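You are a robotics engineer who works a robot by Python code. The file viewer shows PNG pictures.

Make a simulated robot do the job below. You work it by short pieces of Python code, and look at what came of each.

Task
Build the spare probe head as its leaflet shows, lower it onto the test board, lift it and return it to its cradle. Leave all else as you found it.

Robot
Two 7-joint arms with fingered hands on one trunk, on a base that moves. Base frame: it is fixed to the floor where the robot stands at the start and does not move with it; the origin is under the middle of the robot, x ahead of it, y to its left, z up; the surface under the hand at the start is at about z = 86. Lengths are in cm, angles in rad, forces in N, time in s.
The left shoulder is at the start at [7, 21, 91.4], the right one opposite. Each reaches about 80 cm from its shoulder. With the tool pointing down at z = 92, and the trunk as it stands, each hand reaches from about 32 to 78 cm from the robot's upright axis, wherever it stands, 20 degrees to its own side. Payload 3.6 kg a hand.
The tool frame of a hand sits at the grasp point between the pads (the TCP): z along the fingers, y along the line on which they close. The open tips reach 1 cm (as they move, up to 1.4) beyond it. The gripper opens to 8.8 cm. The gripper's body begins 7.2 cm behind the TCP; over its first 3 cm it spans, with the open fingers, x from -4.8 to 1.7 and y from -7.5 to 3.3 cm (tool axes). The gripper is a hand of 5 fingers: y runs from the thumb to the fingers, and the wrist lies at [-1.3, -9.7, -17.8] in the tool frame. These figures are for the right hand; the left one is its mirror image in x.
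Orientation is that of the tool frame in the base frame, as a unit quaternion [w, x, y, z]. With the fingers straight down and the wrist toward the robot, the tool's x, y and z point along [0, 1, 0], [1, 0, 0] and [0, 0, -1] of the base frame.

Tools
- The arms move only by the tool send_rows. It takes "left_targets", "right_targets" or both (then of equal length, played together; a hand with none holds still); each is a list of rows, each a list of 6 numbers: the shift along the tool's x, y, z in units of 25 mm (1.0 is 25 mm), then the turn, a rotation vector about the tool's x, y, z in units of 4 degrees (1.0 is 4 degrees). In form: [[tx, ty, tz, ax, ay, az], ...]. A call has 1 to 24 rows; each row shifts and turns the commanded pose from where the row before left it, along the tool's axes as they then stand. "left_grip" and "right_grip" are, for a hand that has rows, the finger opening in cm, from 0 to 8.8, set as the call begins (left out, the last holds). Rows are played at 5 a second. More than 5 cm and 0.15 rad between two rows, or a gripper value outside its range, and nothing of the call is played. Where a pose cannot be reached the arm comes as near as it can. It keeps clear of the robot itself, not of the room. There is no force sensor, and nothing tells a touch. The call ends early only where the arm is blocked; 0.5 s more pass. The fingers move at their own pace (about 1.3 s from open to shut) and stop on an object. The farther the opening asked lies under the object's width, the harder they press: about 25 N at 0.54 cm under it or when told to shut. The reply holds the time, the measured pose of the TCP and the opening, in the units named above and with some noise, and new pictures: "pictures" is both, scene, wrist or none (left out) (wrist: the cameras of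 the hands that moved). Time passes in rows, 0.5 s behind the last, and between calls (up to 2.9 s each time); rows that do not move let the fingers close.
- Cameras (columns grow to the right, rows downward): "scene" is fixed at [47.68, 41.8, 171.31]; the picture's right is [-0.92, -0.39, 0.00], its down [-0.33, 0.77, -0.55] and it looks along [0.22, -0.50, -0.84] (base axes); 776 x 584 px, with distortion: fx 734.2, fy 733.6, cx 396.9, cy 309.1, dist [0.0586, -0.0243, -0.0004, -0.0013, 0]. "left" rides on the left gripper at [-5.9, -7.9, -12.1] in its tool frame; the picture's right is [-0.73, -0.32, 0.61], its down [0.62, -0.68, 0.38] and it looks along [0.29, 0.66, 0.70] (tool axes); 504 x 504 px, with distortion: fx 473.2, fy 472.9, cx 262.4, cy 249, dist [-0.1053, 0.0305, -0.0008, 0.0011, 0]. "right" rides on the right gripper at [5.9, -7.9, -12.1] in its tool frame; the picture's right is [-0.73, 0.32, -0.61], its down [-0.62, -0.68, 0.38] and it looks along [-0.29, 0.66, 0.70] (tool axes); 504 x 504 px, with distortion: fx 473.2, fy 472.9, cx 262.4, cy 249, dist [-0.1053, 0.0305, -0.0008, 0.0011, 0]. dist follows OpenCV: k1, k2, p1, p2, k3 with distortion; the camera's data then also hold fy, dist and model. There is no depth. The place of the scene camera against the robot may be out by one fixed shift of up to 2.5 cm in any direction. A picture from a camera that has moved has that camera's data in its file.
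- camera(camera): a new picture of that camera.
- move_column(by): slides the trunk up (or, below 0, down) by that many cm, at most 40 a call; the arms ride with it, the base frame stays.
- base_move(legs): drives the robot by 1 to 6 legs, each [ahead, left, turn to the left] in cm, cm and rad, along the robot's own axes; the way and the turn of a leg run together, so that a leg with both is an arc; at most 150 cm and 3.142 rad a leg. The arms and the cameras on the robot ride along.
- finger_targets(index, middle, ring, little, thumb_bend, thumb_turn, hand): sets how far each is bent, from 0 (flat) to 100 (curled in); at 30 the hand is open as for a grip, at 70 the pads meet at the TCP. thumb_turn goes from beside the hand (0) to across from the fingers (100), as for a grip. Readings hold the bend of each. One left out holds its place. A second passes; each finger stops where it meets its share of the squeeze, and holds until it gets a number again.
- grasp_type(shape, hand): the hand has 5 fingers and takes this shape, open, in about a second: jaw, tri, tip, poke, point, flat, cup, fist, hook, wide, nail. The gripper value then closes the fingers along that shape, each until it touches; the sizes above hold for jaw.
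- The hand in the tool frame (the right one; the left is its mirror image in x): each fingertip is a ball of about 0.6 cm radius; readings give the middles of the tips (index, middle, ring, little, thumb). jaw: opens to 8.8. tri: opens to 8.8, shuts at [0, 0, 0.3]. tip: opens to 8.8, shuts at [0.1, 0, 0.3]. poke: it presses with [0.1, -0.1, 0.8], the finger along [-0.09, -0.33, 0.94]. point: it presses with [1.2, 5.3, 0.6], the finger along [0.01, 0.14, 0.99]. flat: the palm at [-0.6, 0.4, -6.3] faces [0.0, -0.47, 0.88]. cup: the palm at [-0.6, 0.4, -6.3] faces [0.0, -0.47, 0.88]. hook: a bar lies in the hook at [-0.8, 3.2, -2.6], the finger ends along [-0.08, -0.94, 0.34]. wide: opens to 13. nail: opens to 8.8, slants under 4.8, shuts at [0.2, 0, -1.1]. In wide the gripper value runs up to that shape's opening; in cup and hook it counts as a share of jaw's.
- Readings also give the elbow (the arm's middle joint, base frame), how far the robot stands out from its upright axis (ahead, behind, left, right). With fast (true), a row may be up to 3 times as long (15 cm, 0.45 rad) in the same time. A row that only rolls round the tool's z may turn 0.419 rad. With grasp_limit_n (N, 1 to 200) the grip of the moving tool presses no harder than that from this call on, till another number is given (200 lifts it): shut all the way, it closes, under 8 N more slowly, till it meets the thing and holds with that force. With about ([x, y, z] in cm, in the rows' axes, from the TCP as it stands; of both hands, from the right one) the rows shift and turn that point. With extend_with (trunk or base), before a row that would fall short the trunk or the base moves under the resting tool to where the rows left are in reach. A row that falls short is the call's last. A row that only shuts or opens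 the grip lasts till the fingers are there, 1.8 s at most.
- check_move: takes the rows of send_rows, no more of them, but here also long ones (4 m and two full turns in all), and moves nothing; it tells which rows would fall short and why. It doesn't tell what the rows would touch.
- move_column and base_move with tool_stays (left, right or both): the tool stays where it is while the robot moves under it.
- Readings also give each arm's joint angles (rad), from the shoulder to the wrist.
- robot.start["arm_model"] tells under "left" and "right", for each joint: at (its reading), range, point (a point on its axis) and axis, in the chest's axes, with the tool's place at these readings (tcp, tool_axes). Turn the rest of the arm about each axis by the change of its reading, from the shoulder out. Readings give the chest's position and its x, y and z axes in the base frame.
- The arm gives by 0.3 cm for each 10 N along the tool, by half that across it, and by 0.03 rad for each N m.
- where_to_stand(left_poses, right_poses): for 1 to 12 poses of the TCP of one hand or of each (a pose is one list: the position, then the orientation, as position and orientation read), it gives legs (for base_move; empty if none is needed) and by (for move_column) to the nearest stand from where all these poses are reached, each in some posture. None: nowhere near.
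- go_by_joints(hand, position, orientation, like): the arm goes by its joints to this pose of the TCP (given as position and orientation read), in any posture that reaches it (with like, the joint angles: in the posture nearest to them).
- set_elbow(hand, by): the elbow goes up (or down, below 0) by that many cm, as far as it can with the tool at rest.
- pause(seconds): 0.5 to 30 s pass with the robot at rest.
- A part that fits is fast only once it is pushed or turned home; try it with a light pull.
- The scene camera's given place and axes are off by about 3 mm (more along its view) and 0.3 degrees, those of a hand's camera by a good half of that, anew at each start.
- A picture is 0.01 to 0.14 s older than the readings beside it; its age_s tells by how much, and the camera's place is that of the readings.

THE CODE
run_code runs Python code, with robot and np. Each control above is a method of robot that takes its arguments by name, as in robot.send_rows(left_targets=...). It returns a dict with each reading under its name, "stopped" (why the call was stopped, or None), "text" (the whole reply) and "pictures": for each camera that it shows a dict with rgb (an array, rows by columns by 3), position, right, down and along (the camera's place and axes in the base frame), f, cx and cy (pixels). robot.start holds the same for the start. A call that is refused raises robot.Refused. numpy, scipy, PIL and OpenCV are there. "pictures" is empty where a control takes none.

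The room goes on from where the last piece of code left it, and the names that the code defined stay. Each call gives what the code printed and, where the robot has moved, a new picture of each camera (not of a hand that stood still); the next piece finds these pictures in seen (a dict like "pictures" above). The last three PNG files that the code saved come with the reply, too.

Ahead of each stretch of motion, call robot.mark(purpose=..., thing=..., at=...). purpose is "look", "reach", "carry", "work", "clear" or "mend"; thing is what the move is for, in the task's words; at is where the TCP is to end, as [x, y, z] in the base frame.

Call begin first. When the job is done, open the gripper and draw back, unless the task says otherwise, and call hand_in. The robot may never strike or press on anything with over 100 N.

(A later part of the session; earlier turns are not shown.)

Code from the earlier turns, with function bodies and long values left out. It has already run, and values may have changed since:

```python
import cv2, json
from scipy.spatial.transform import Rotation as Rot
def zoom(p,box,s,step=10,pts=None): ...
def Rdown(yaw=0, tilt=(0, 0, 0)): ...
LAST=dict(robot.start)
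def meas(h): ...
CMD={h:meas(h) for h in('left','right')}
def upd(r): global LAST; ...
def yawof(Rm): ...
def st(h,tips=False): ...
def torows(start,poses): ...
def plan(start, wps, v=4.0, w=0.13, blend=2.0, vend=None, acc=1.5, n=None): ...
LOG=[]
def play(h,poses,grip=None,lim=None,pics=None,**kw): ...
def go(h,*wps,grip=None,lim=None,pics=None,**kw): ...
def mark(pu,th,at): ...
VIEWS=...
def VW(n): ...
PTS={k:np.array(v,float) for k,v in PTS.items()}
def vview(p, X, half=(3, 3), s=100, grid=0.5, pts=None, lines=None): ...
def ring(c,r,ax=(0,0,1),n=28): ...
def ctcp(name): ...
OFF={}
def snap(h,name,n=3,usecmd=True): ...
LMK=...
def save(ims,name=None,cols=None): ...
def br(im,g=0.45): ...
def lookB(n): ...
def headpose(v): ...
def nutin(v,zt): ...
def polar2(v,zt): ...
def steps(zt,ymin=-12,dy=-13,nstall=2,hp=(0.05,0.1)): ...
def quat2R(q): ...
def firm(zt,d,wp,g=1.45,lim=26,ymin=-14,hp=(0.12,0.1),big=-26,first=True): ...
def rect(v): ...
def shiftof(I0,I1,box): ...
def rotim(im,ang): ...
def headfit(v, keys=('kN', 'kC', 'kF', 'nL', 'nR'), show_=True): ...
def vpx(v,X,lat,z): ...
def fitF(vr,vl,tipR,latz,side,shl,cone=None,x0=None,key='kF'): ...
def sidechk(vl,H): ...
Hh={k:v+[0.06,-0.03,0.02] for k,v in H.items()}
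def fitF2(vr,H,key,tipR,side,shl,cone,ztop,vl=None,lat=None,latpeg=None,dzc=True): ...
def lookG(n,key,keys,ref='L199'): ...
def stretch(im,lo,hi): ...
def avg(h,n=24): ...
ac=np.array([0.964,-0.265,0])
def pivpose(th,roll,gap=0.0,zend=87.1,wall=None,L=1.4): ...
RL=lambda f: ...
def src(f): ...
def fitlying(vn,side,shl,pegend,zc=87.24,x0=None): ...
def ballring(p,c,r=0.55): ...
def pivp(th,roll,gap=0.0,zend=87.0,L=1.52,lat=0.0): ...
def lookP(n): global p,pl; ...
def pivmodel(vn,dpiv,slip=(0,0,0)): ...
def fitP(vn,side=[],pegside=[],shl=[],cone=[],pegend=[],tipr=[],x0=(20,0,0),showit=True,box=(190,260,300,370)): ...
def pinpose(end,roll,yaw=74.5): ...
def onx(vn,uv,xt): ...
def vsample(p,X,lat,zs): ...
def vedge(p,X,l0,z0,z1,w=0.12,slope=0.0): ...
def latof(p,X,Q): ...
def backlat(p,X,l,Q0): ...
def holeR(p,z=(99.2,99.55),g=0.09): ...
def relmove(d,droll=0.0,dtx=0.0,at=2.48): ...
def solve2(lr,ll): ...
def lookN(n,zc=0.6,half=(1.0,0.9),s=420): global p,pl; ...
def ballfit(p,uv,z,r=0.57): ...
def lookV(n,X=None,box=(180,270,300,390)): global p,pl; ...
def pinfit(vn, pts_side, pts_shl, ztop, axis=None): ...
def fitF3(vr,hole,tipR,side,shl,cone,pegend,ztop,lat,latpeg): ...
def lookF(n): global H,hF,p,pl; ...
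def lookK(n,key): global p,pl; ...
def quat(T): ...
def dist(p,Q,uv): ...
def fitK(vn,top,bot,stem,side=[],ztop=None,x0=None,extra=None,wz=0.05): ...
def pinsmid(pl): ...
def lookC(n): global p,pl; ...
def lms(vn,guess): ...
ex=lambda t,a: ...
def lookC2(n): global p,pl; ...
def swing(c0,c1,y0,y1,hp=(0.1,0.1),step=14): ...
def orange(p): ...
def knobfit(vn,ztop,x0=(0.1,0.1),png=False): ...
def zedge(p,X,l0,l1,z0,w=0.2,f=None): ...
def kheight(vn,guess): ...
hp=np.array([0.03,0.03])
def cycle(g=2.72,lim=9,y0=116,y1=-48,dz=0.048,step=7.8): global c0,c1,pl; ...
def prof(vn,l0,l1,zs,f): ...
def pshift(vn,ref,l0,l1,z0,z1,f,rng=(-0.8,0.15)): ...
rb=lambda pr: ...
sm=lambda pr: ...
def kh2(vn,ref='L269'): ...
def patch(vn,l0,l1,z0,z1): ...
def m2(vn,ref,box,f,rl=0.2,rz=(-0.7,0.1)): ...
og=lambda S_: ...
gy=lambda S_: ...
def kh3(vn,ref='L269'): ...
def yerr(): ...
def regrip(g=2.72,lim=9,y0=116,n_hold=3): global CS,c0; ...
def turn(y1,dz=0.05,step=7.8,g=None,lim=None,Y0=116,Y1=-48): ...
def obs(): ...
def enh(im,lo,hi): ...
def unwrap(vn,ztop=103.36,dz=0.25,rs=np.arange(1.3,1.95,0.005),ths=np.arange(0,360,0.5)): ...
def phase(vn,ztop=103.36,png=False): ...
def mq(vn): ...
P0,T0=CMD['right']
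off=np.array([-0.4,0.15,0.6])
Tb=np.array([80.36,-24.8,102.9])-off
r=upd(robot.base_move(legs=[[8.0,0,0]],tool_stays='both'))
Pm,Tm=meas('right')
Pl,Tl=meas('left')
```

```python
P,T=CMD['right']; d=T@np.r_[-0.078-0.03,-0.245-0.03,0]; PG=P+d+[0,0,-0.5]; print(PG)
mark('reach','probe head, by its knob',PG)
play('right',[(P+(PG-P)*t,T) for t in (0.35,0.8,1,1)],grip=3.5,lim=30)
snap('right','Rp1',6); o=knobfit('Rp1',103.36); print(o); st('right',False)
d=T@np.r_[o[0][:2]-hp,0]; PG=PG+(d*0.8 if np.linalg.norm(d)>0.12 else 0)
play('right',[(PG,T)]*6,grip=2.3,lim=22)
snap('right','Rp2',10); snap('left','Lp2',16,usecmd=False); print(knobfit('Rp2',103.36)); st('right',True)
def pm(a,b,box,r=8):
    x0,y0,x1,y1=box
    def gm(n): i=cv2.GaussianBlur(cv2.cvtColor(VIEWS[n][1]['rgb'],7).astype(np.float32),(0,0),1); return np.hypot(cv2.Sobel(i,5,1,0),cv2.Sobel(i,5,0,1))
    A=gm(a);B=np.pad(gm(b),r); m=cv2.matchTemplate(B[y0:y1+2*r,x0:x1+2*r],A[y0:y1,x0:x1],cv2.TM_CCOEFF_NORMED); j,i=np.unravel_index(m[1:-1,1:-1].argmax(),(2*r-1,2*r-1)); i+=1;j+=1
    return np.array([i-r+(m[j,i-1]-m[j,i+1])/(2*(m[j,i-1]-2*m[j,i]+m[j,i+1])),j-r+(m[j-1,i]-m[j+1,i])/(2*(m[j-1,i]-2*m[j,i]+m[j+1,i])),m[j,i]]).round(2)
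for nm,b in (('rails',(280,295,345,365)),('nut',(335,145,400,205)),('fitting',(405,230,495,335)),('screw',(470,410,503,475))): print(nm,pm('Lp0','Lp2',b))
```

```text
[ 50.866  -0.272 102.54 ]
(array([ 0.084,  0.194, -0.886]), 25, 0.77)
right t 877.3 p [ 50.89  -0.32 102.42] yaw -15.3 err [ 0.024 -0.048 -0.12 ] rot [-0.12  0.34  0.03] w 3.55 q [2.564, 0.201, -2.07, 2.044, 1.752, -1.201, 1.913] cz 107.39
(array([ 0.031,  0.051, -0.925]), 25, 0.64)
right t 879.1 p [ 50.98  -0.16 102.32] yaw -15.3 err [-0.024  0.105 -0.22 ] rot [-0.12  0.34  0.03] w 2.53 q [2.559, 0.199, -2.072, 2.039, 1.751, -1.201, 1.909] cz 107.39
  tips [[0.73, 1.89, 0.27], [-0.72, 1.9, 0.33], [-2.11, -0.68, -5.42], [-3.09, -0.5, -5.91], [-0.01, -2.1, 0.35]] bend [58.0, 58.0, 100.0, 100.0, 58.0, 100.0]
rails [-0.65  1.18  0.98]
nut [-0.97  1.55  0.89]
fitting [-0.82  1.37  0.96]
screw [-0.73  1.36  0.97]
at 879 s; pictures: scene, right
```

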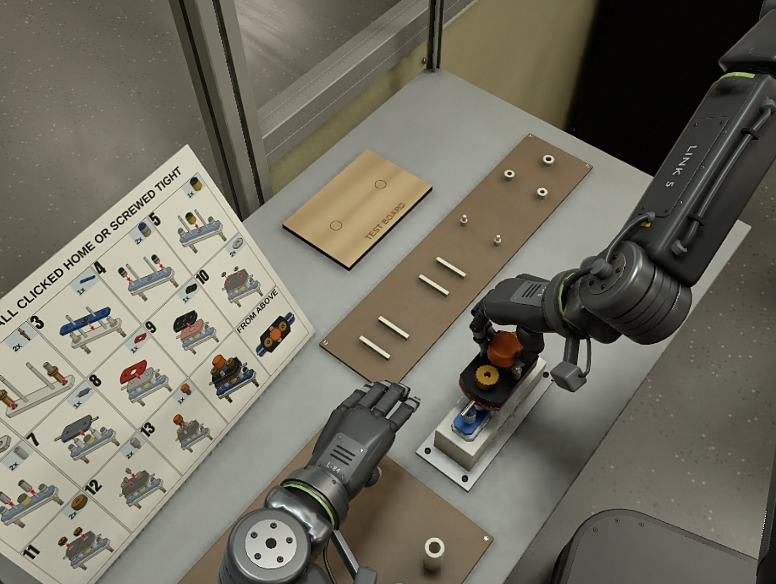

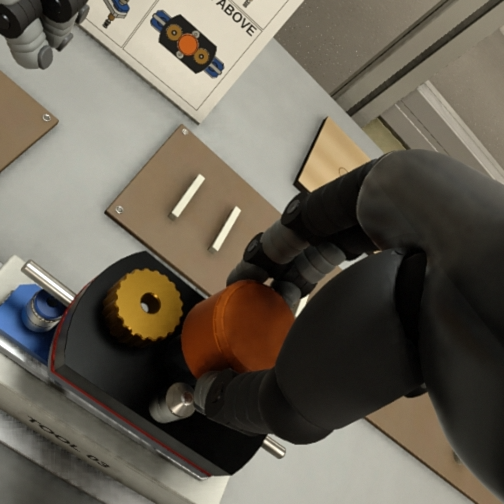

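```python
PG=CMD['right'][0].copy(); TG=CMD['right'][1].copy()
mark('carry','probe head, out of its cradle',PG+[0,0,7.5])
play('right',[(PG+[0,0,z],TG) for z in (0.15,0.45,0.85,1.2,1.4)])
snap('right','Rp3',10); snap('left','Lp3',16,usecmd=False); st('right',True)
for nm,b in (('knob',(185,285,270,365)),('nut',(100,265,185,345)),('fitting',(15,280,62,340)),('pin',(150,380,195,425))): print('R',nm,pm('Rp2','Rp3',b,12))
save([br(zoom(VW(k),(270,70,504,400),3,20),0.7) for k in ('Lp2','Lp3')])
```

```text
right t 880.7 p [ 51.19  -0.19 103.93] yaw -15.3 err [ 0.186  0.075 -0.01 ] rot [0.02 0.16 0.03] w 2.59 q [2.574, 0.215, -2.051, 2.016, 1.778, -1.227, 1.869] cz 107.44
  tips [[0.68, 1.82, 0.29], [-0.76, 1.75, 0.31], [-2.12, -0.41, -5.48], [-3.1, -0.35, -5.9], [0.04, -1.78, 0.23]] bend [59.0, 59.0, 100.0, 100.0, 58.0, 100.0]
R knob [-9.26  6.24  0.39]
R nut [-9.56 10.87  0.16]
R fitting [-11.8   14.11   0.42]
R pin [-11.26  -7.4    0.33]
at 881 s; pictures: scene, right, p0407.png
```

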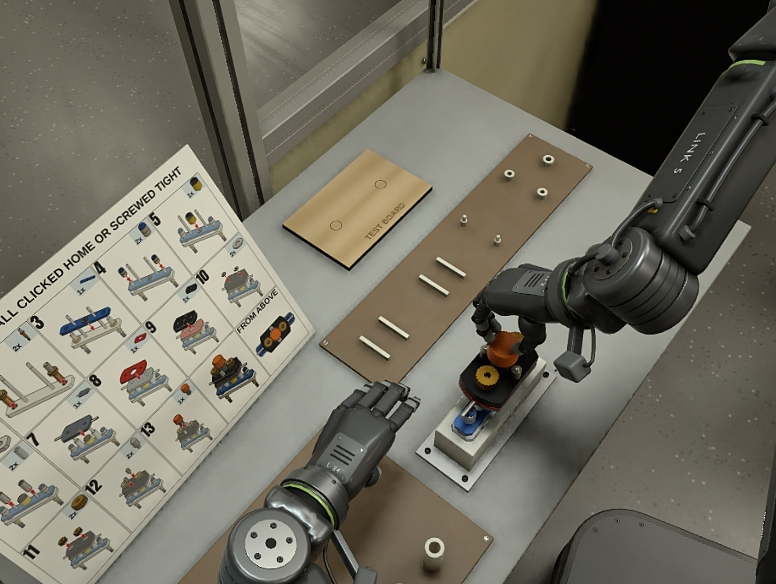

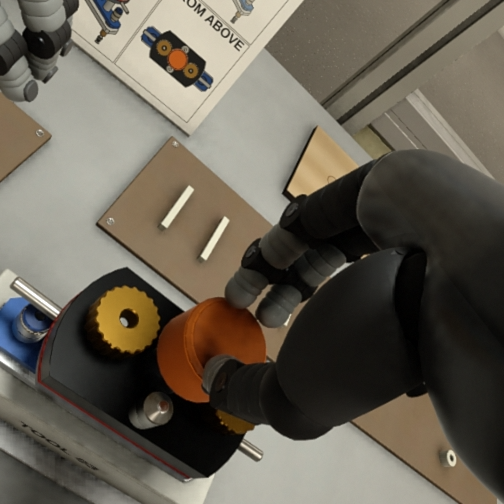

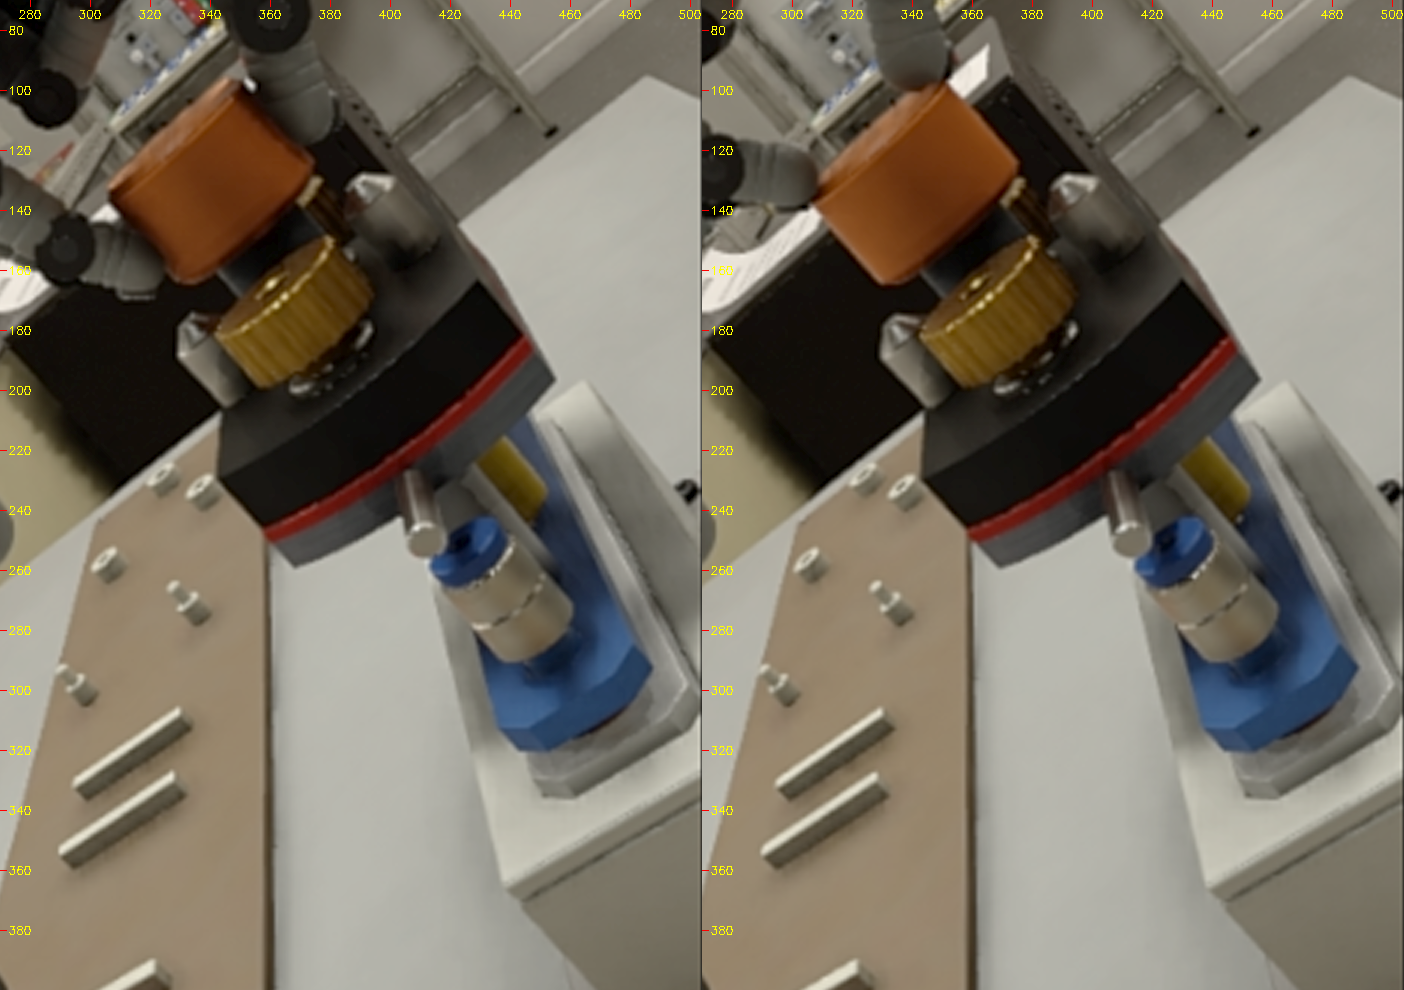

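```python
q=VW('Lp3'); Pm,Tm=meas('right'); X2=Hh['kC'].copy(); X2[2]=104
tw=Pm+np.array(LAST['right_fingertips'])@Tm.T
im=br(vview(q,X2,(8,10),55,1.0,lines=[tw,ring(Pm,0.05,n=6)]),0.5)
q2=VW('Lp2'); L2=VIEWS['Rp2'][1]['last']; P2,T2=VIEWS['Rp2'][1]['tcp']; tw2=P2+np.array(L2['right_fingertips'])@T2.T
im2=br(vview(q2,X2,(8,10),55,1.0,lines=[tw2,ring(P2,0.05,n=6)]),0.5)
save([im2,im])
# earlier jaw grips on the plates
for h,(P,T),L in LOG:
    if h=='right' and L['right_shape']=='jaw' and 4.6<L['right_gripper_width']<5.7: print(L['time'],np.round(L['right_position'],1).tolist(),'%.0f'%yawof(T),L['right_gripper_width'],np.array(L['right_fingertips'])[:,1].tolist())
```

```text
233.1 [68.5, -5.8, 87.8] -15 5.23 [3.12, 3.09, 3.17, 2.79, -3.29]
234.2 [68.4, -5.9, 89.2] -15 5.25 [3.12, 3.09, 3.17, 2.79, -3.36]
237.2 [51.2, 0.7, 100.7] -16 5.25 [3.12, 3.09, 3.23, 2.79, -3.36]
237.9 [51.1, 0.6, 100.5] -15 5.25 [3.12, 3.09, 3.23, 2.79, -3.36]
239.3 [51.2, 0.4, 99.6] -15 5.22 [3.12, 3.09, 3.23, 2.79, -3.45]
241.1 [51.4, 0.6, 97.8] -15 5.14 [3.12, 3.09, 3.23, 3.34, -3.26]
248.8 [66.0, -17.1, 88.5] -13 5.04 [3.24, 3.16, 3.22, 2.83, -3.18]
250.0 [66.1, -17.2, 90.0] -13 5.15 [3.22, 3.14, 3.22, 2.83, -3.23]
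253.4 [51.2, 0.1, 101.4] -15 5.16 [3.27, 3.25, 3.27, 2.83, -3.23]
254.6 [51.0, 0.2, 101.3] -14 5.16 [3.15, 3.21, 3.27, 2.83, -3.23]
255.8 [51.0, 0.4, 100.3] -14 5.13 [3.15, 3.21, 3.27, 2.83, -3.23]
257.1 [51.0, 0.3, 98.9] -14 5.14 [3.15, 3.21, 3.27, 2.83, -3.17]
at 881 s; pictures: p0408.png
```

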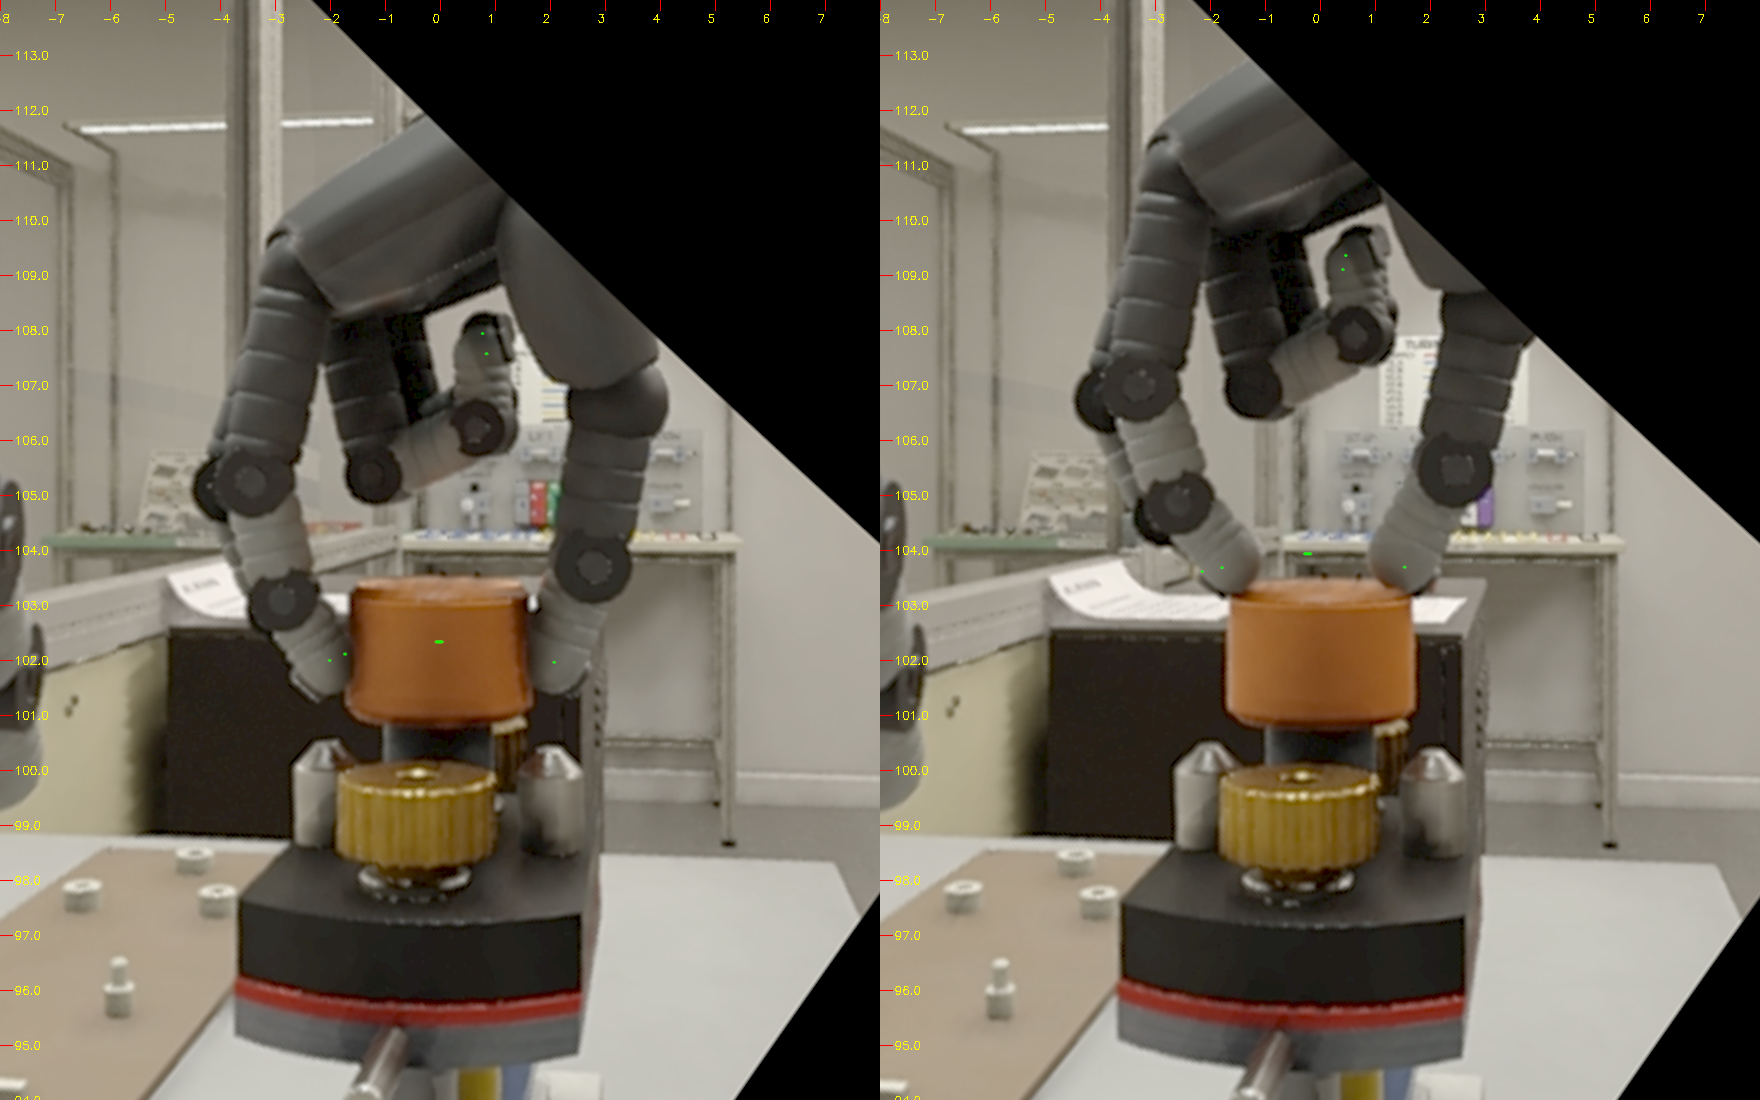

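```python
T=TG; PS=PG+T@np.r_[0.45+0.03,0.03,0]; PS[2]=98.15
mark('mend','probe head, new grip on the plate stack',PS)
P=CMD['right'][0]
play('right',[(P+[0,0,0.3],T),(np.r_[(P[:2]+PS[:2])/2,P[2]+0.9],T),(np.r_[PS[:2],P[2]+1.2],T)],grip=4.5,lim=30)
r=upd(robot.grasp_type(shape='jaw',hand='right')); st('right',True)
go('right',PS,grip=7.2,v=1.6,acc=0.8)
snap('right','Rp4',8); snap('left','Lp4',16,usecmd=False); st('right',True)
Pm,Tm=meas('right'); tw=Pm+np.array(LAST['right_fingertips'])@Tm.T; X2[2]=100
save([br(vview(VW('Lp4'),X2,(7,8),70,1.0,lines=[tw,ring(Pm,0.05,n=6)]),0.5)])
for nm,b in (('rails',(280,295,345,365)),('nut',(335,145,400,205)),('fitting',(405,230,495,335)),('screw',(470,410,503,475))): print(nm,pm('Lp0','Lp4',b))
```

```text
right t 882.9 p [ 51.2    0.17 105.08] yaw -15.3 err [ 0.041 -0.02  -0.06 ] rot [-0.12  0.34  0.03] w 8.32 q [2.578, 0.211, -2.032, 1.981, 1.803, -1.25, 1.84] cz 107.43
  tips [[0.43, 4.93, 0.11], [-0.89, 4.88, 0.26], [-2.26, 4.53, 0.11], [-3.61, 3.83, -1.14], [0.02, -5.05, 0.15]] bend [30.0, 30.0, 34.0, 44.0, 33.0, 98.0]
right t 884.9 p [51.03  0.19 97.97] yaw -15.3 err [-0.129 -0.    -0.18 ] rot [-0.12  0.34  0.03] w 7.29 q [2.491, 0.143, -2.122, 2.08, 1.644, -1.145, 2.039] cz 107.46
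  tips [[0.47, 4.14, 0.32], [-0.91, 4.15, 0.31], [-2.34, 4.15, -0.02], [-3.64, 4.14, -1.2], [-0.09, -4.29, 0.32]] bend [38.0, 37.0, 37.0, 39.0, 36.0, 98.0]
rails [-0.77  1.08  0.99]
nut [0.07 0.93 0.77]
fitting [-0.04  1.11  0.96]
screw [-0.57  1.18  0.97]
at 885 s; pictures: scene, right, p0409.png
```

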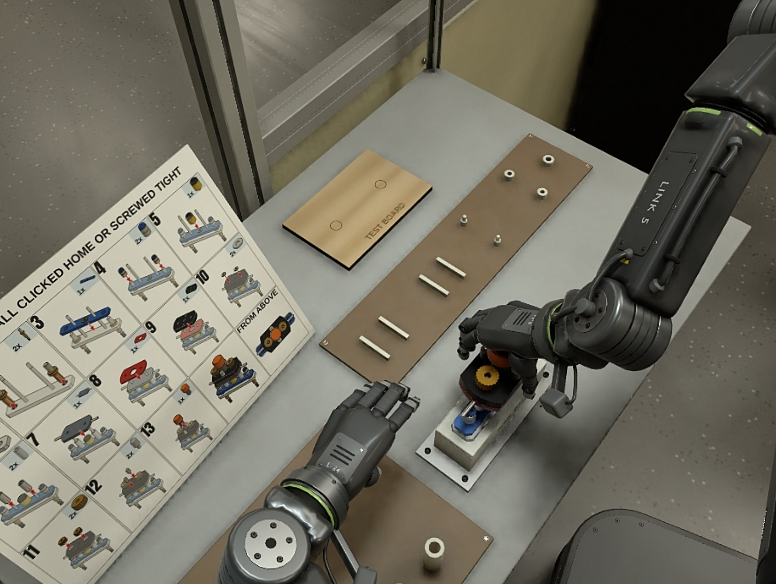

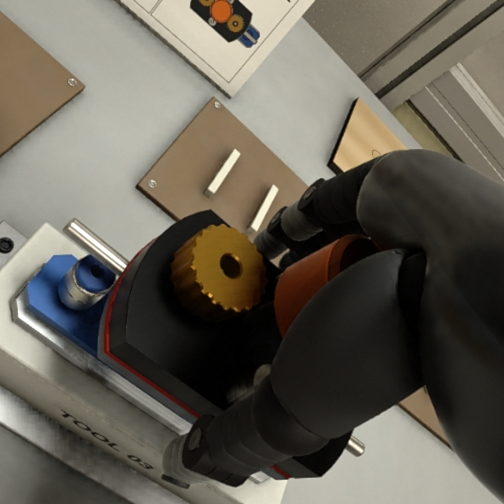

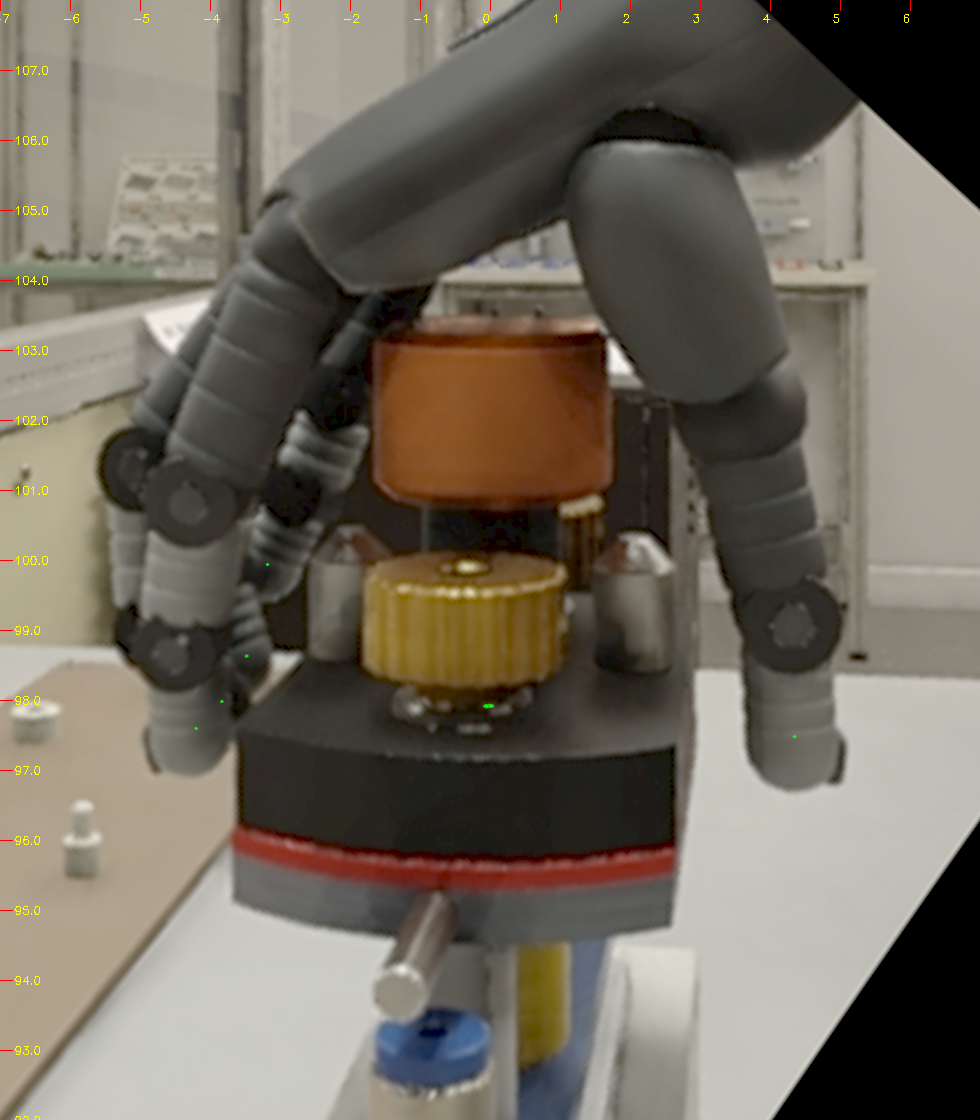

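```python
for a in ('Lp2','Lp3'):
  for nm,b in (('rails',(280,295,345,365)),('knob',(320,130,365,168)),('nut',(345,150,395,200)),('stack',(365,190,450,245)),('fitting',(405,230,495,335)),('screw',(470,410,503,475))): print(a,nm,pm(a,'Lp4',b))
X3=Hh['kC'].copy(); X3[2]=103.3
save([br(vview(VW(k),X3,(3.5,2.5),130,0.5),0.5) for k in ('Lp3','Lp4')])
save([br(zoom(VW('Rp4'),(150,190,420,440),4,20),0.45)])
```

```text
Lp2 rails [-0.11 -0.09  1.  ]
Lp2 knob [ 1.13 -0.75  0.92]
Lp2 nut [ 1.11 -0.72  0.85]
Lp2 stack [ 0.69 -0.42  0.92]
Lp2 fitting [ 0.77 -0.24  0.93]
Lp2 screw [ 0.13 -0.16  0.99]
Lp3 rails [-0.41 -0.29  0.98]
Lp3 knob [-0.21 -0.44  0.74]
Lp3 nut [ 0.33 -0.55  0.79]
Lp3 stack [ 0.17 -0.54  0.93]
Lp3 fitting [ 0.08 -0.47  0.95]
Lp3 screw [-0.16 -0.35  0.98]
at 885 s; pictures: p0410.png, p0411.png
```

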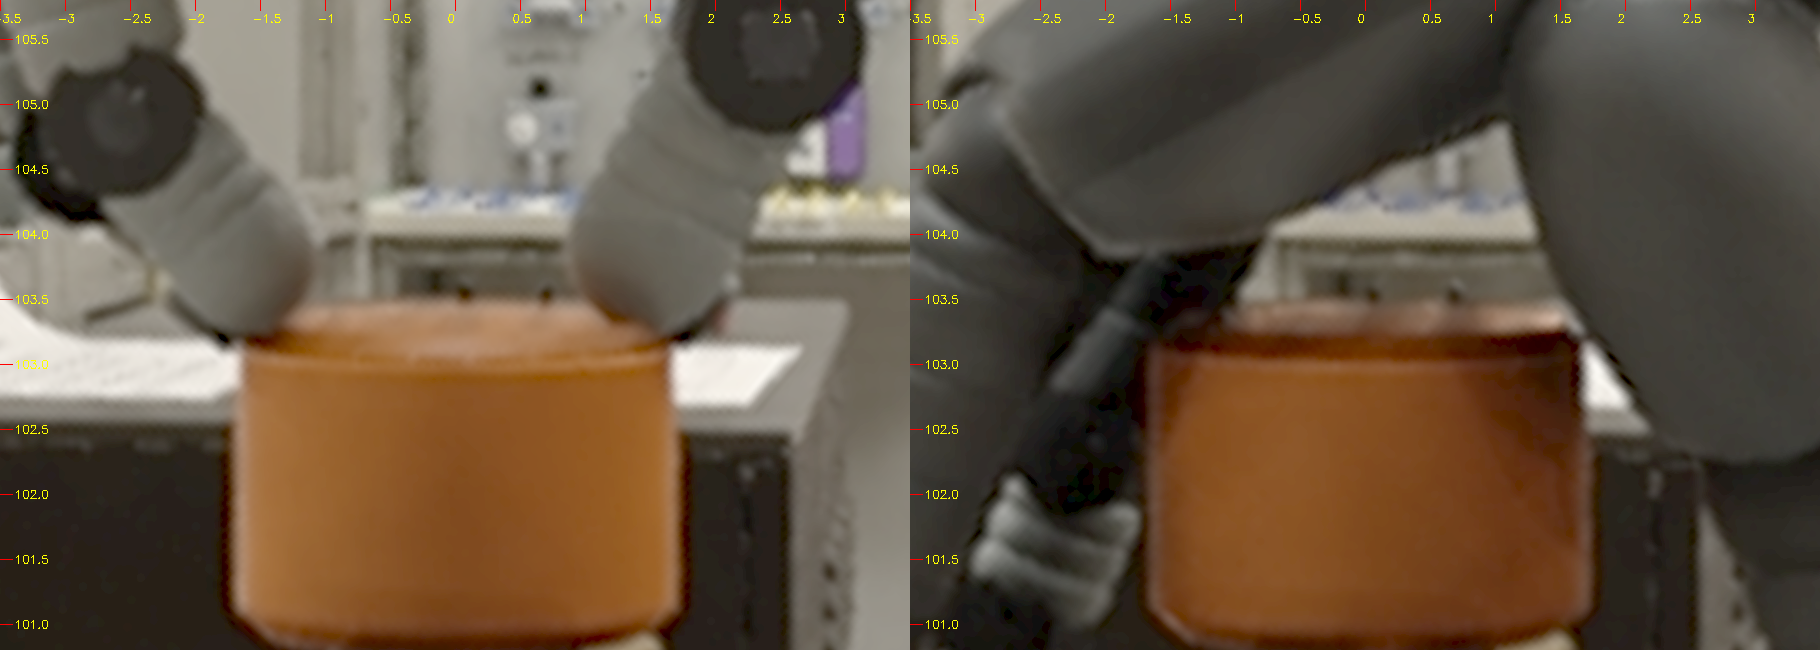

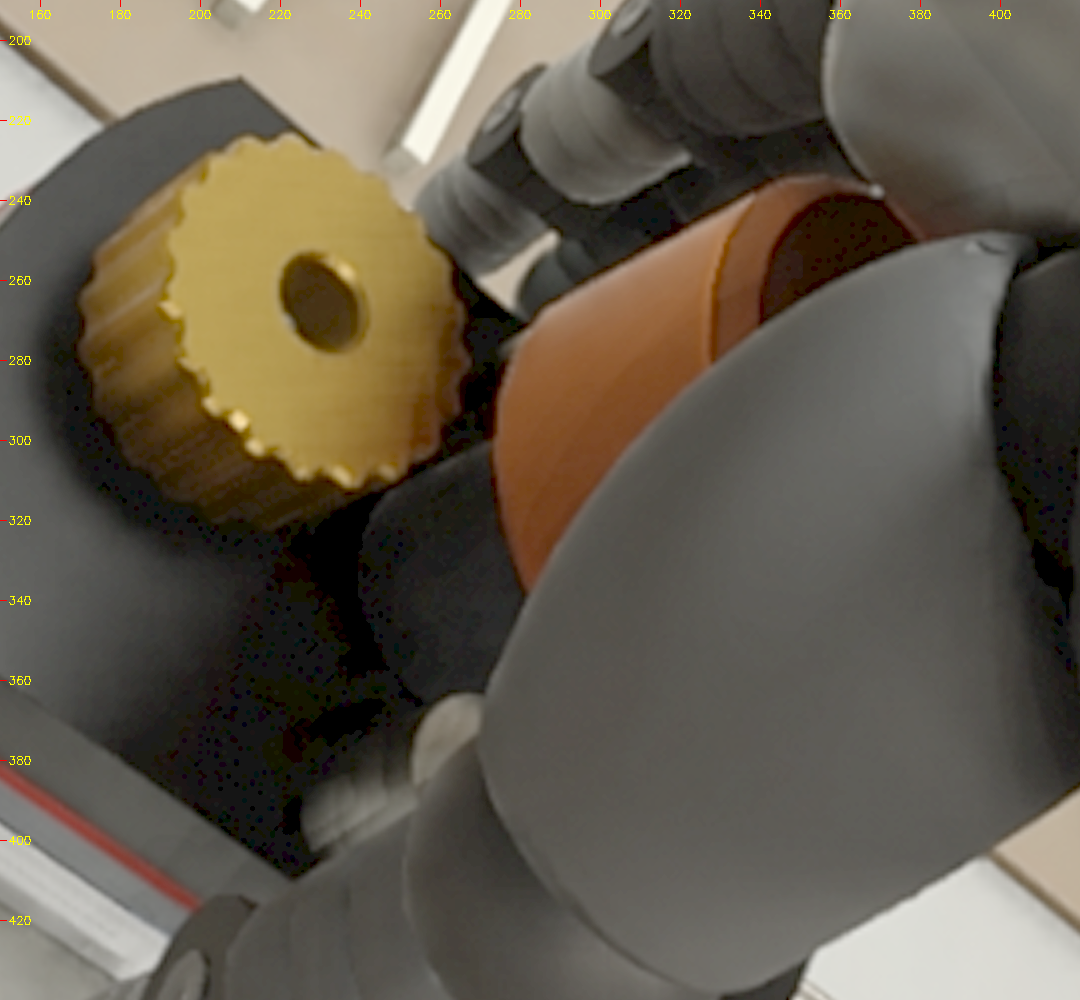

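```python
TS=Rdown(-15.3,(-4,0,0)); print(TS[:,2]); P,T=CMD['right']; PS2=P+[0,0,-0.17]-0.03*ac
mark('reach','probe head, by its plate stack',PS2)
ps=plan(CMD['right'],[(PS2,TS)],n=3)
play('right',ps,grip=6.2,lim=30)
play('right',[(PS2,TS)]*6,grip=4.75,lim=30)
snap('right','Rp5',10); snap('left','Lp5',16,usecmd=False); st('right',True)
Pm,Tm=meas('right'); tw=Pm+np.array(LAST['right_fingertips'])@Tm.T
save([br(vview(VW('Lp5'),X2,(7,8),70,1.0,lines=[tw,ring(Pm,0.05,n=6)]),0.5)])
LBX=(('rails',(280,295,345,365)),('knob',(320,130,365,168)),('nut',(345,150,395,200)),('stack',(365,190,450,245)),('fitting',(405,230,495,335)),('screw',(470,410,503,475)))
for nm,b in LBX: print(nm,pm('Lp4','Lp5',b))
```

```text
[ 0.067 -0.018 -0.998]
right t 888.4 p [51.14  0.37 98.26] yaw -14.8 err [0.009 0.172 0.28 ] rot [-0.17  0.35  0.5 ] w 4.99 q [2.515, 0.115, -2.124, 2.107, 1.593, -1.155, 2.1] cz 107.48
  tips [[0.51, 3.13, 0.41], [-1.05, 3.14, 0.32], [-2.2, 3.12, 0.04], [-3.55, 3.2, -1.09], [0.14, -3.22, 0.3]] bend [47.0, 48.0, 48.0, 48.0, 48.0, 99.0]
rails [0.03 0.02 1.  ]
knob [-1.11  0.58  0.91]
nut [-1.02  0.56  0.88]
stack [-1.01  0.03  0.96]
fitting [-1.16 -0.12  0.94]
screw [-0.75 -0.42  0.96]
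at 890 s; pictures: scene, right, p0412.png
```

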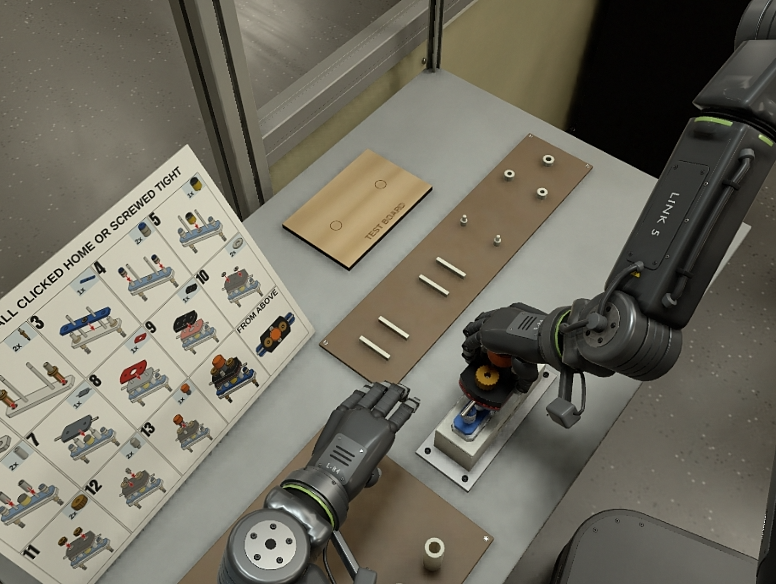

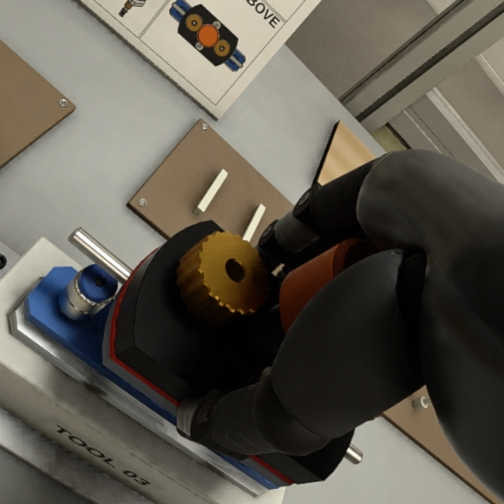

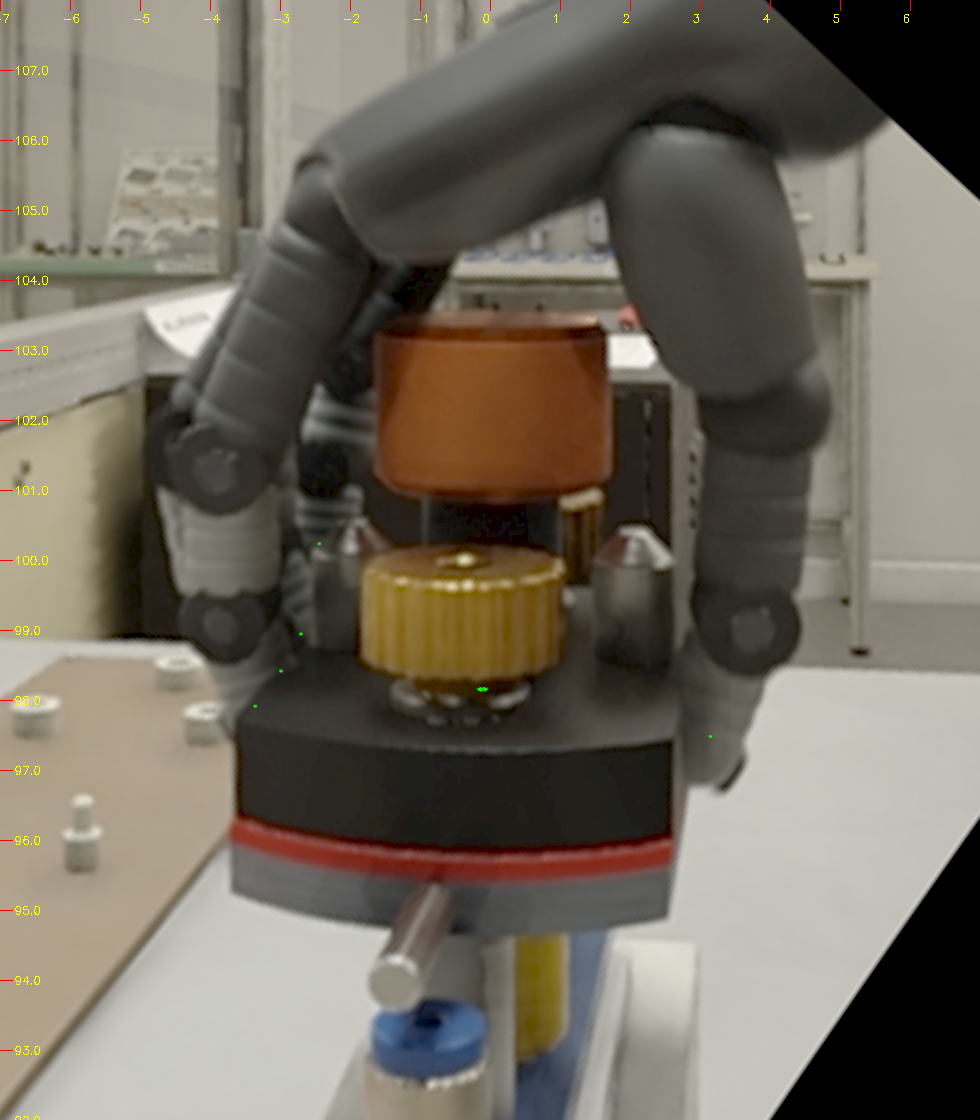

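```python
for h,(P,T),L in LOG[-6:]:
    Tm=Rot.from_quat(np.roll(L['right_orientation'],-1)).as_matrix()
    print(L['time'],'z %.2f'%P[2],(np.array(L['right_position'])-P).round(2),np.degrees(Rot.from_matrix(Tm@T.T).as_rotvec()).round(2),L['right_gripper_width'],L['chest position'],L['right_joint angles'])
print(ctcp('Rp4')[0],ctcp('Rp5')[0])
print(VIEWS['Rp4'][1]['raw']['position'],VIEWS['Rp5'][1]['raw']['position'])
```

```text
879.1 z 102.54 [-0.02  0.1  -0.22] [-0.12  0.34  0.03] 2.53 [8.39, 0.21, 107.39] [2.559, 0.199, -2.072, 2.039, 1.751, -1.201, 1.909]
880.7 z 103.94 [ 0.19  0.07 -0.01] [0.02 0.16 0.03] 2.59 [8.52, 0.08, 107.44] [2.574, 0.215, -2.051, 2.016, 1.778, -1.227, 1.869]
882.0 z 105.14 [ 0.04 -0.02 -0.05] [-0.12  0.34  0.03] 4.54 [8.48, 0.18, 107.43] [2.578, 0.209, -2.032, 1.981, 1.803, -1.25, 1.84]
884.9 z 98.15 [-0.13 -0.   -0.18] [-0.12  0.34  0.03] 7.29 [8.56, 0.12, 107.46] [2.491, 0.143, -2.122, 2.08, 1.644, -1.145, 2.039]
886.0 z 97.98 [-0.1   0.28  0.23] [-0.05  0.57  0.25] 6.13 [8.44, 0.26, 107.49] [2.513, 0.112, -2.124, 2.107, 1.595, -1.157, 2.107]
888.4 z 97.98 [0.01 0.17 0.28] [-0.17  0.35  0.5 ] 4.99 [8.43, 0.31, 107.48] [2.515, 0.115, -2.124, 2.107, 1.593, -1.155, 2.1]
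[51.117  0.168 98.027] [51.106  0.328 98.147]
[ 45.19   7.85 110.09] [ 44.29   8.35 109.77]
at 890 s; pictures: none, as the robot has not moved
```

```python
PS3=PS2+[0,0,-0.5]
mark('reach','probe head, by its plate stack',PS3)
play('right',[(PS2,TS)]*2+[(PS2+[0,0,-0.2],TS),(PS3,TS)],grip=5.9,lim=30); st('right',False)
play('right',[(PS3,TS)]*5,grip=4.6,lim=30)
snap('right','Rp6',12); snap('left','Lp6',16,usecmd=False); st('right',True)
Pm,Tm=meas('right'); tw=Pm+np.array(LAST['right_fingertips'])@Tm.T
save([br(vview(VW('Lp6'),X2,(7,8),70,1.0,lines=[tw,ring(Pm,0.05,n=6)]),0.5)])
for nm,b in LBX: print(nm,pm('Lp4','Lp6',b))
```

```text
right t 891.4 p [51.06  0.02 97.34] yaw -15.0 err [-0.071 -0.178 -0.14 ] rot [-0.02  0.16  0.25] w 6.0 q [2.519, 0.099, -2.147, 2.122, 1.576, -1.134, 2.136] cz 107.45
right t 893.2 p [51.14  0.3  97.79] yaw -14.9 err [0.009 0.102 0.31 ] rot [-0.33  0.36  0.4 ] w 4.64 q [2.52, 0.099, -2.14, 2.11, 1.588, -1.14, 2.115] cz 107.51
  tips [[0.47, 3.1, 0.31], [-1.02, 2.89, 0.31], [-2.43, 3.13, 0.03], [-3.57, 3.1, -1.04], [0.08, -3.21, 0.18]] bend [48.0, 50.0, 47.0, 49.0, 49.0, 99.0]
rails [-0.11 -0.08  1.  ]
knob [ 0.17 -0.7   0.9 ]
nut [ 0.24 -0.69  0.87]
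stack [-0.19 -0.71  0.92]
fitting [-0.77 -0.75  0.94]
screw [-0.79 -0.71  0.98]
at 895 s; pictures: scene, right, p0413.png
```

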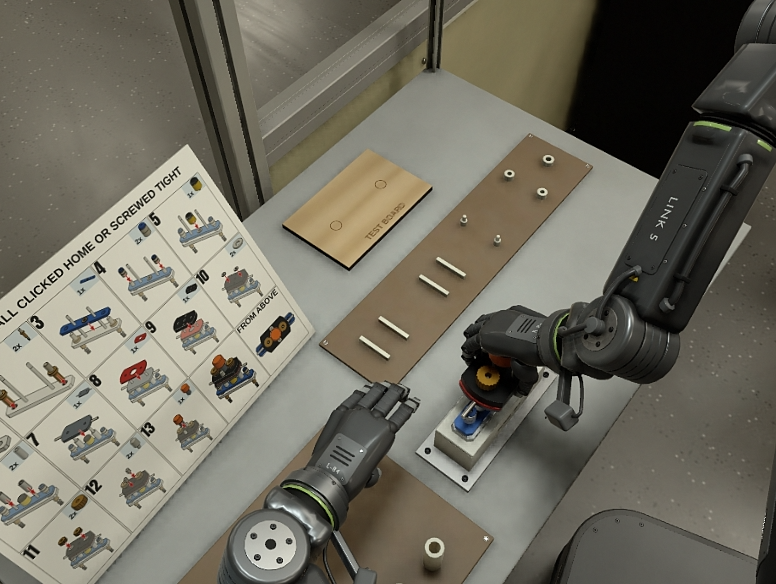

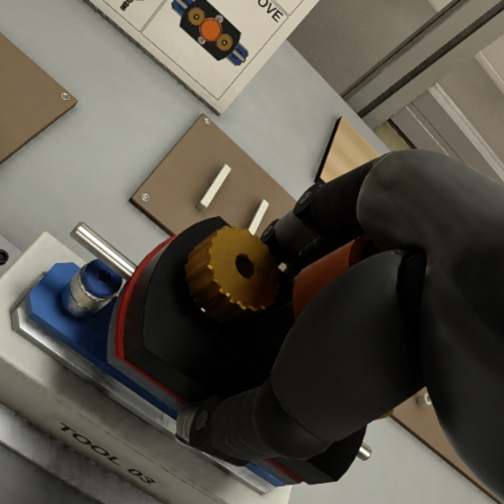

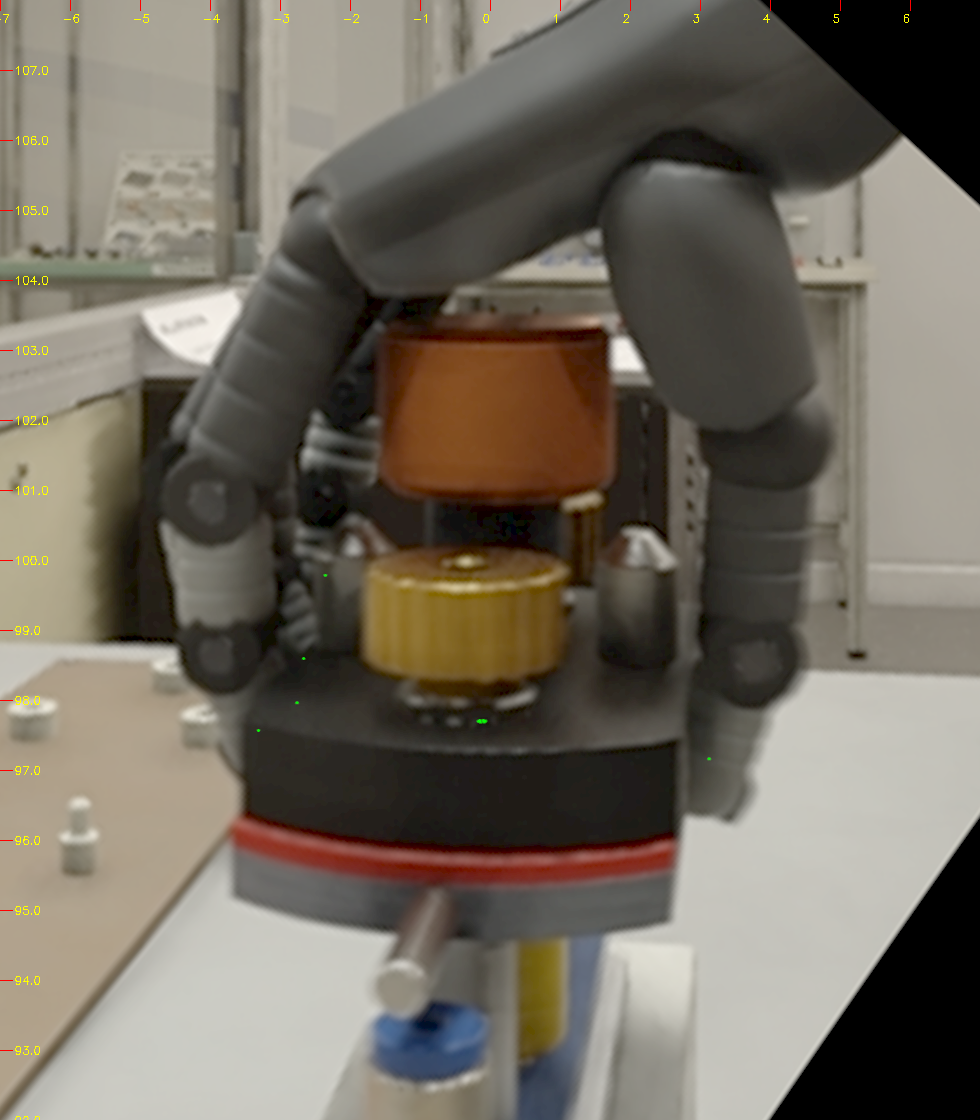

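```python
snap('right','Rp6',12); snap('left','Lp6',16,usecmd=False)
mark('carry','probe head, out of its cradle',PS3+[0,0,7.5])
play('right',[(PS3+[0,0,z],TS) for z in (0.12,0.35,0.65,1.0,1.3,1.5)])
snap('right','Rp7',12); snap('left','Lp7',16,usecmd=False); st('right',True)
RBX=(('nut',(183,222,270,320)),('fitting',(60,255,118,320)),('sidepin',(68,220,125,275)),('plate',(10,265,75,350)),('thumb',(172,398,230,450)))
for nm,b in RBX: print('R',nm,pm('Rp6','Rp7',b,20))
save([br(vview(VW(k),X2-[0,0,3],(6,9),60,1.0),0.5) for k in ('Lp6','Lp7')])
```

```text
right t 901.6 p [51.    0.1  99.63] yaw -15.2 err [-0.131 -0.098  0.65 ] rot [0.26 0.37 0.1 ] w 4.15 q [2.539, 0.129, -2.115, 2.094, 1.63, -1.159, 2.065] cz 107.51
  tips [[0.5, 2.51, 0.34], [-1.01, 2.87, 0.29], [-2.35, 2.91, 0.0], [-3.57, 3.1, -1.04], [0.12, -2.59, 0.13]] bend [52.0, 49.0, 49.0, 49.0, 51.0, 100.0]
R nut [-16.13   8.55   0.36]
R fitting [-13.56  11.94   0.44]
R sidepin [-19.77  19.41   0.56]
R plate [-14.05   9.     0.76]
R thumb [0.79 7.16 0.62]
at 902 s; pictures: scene, right, p0414.png
```

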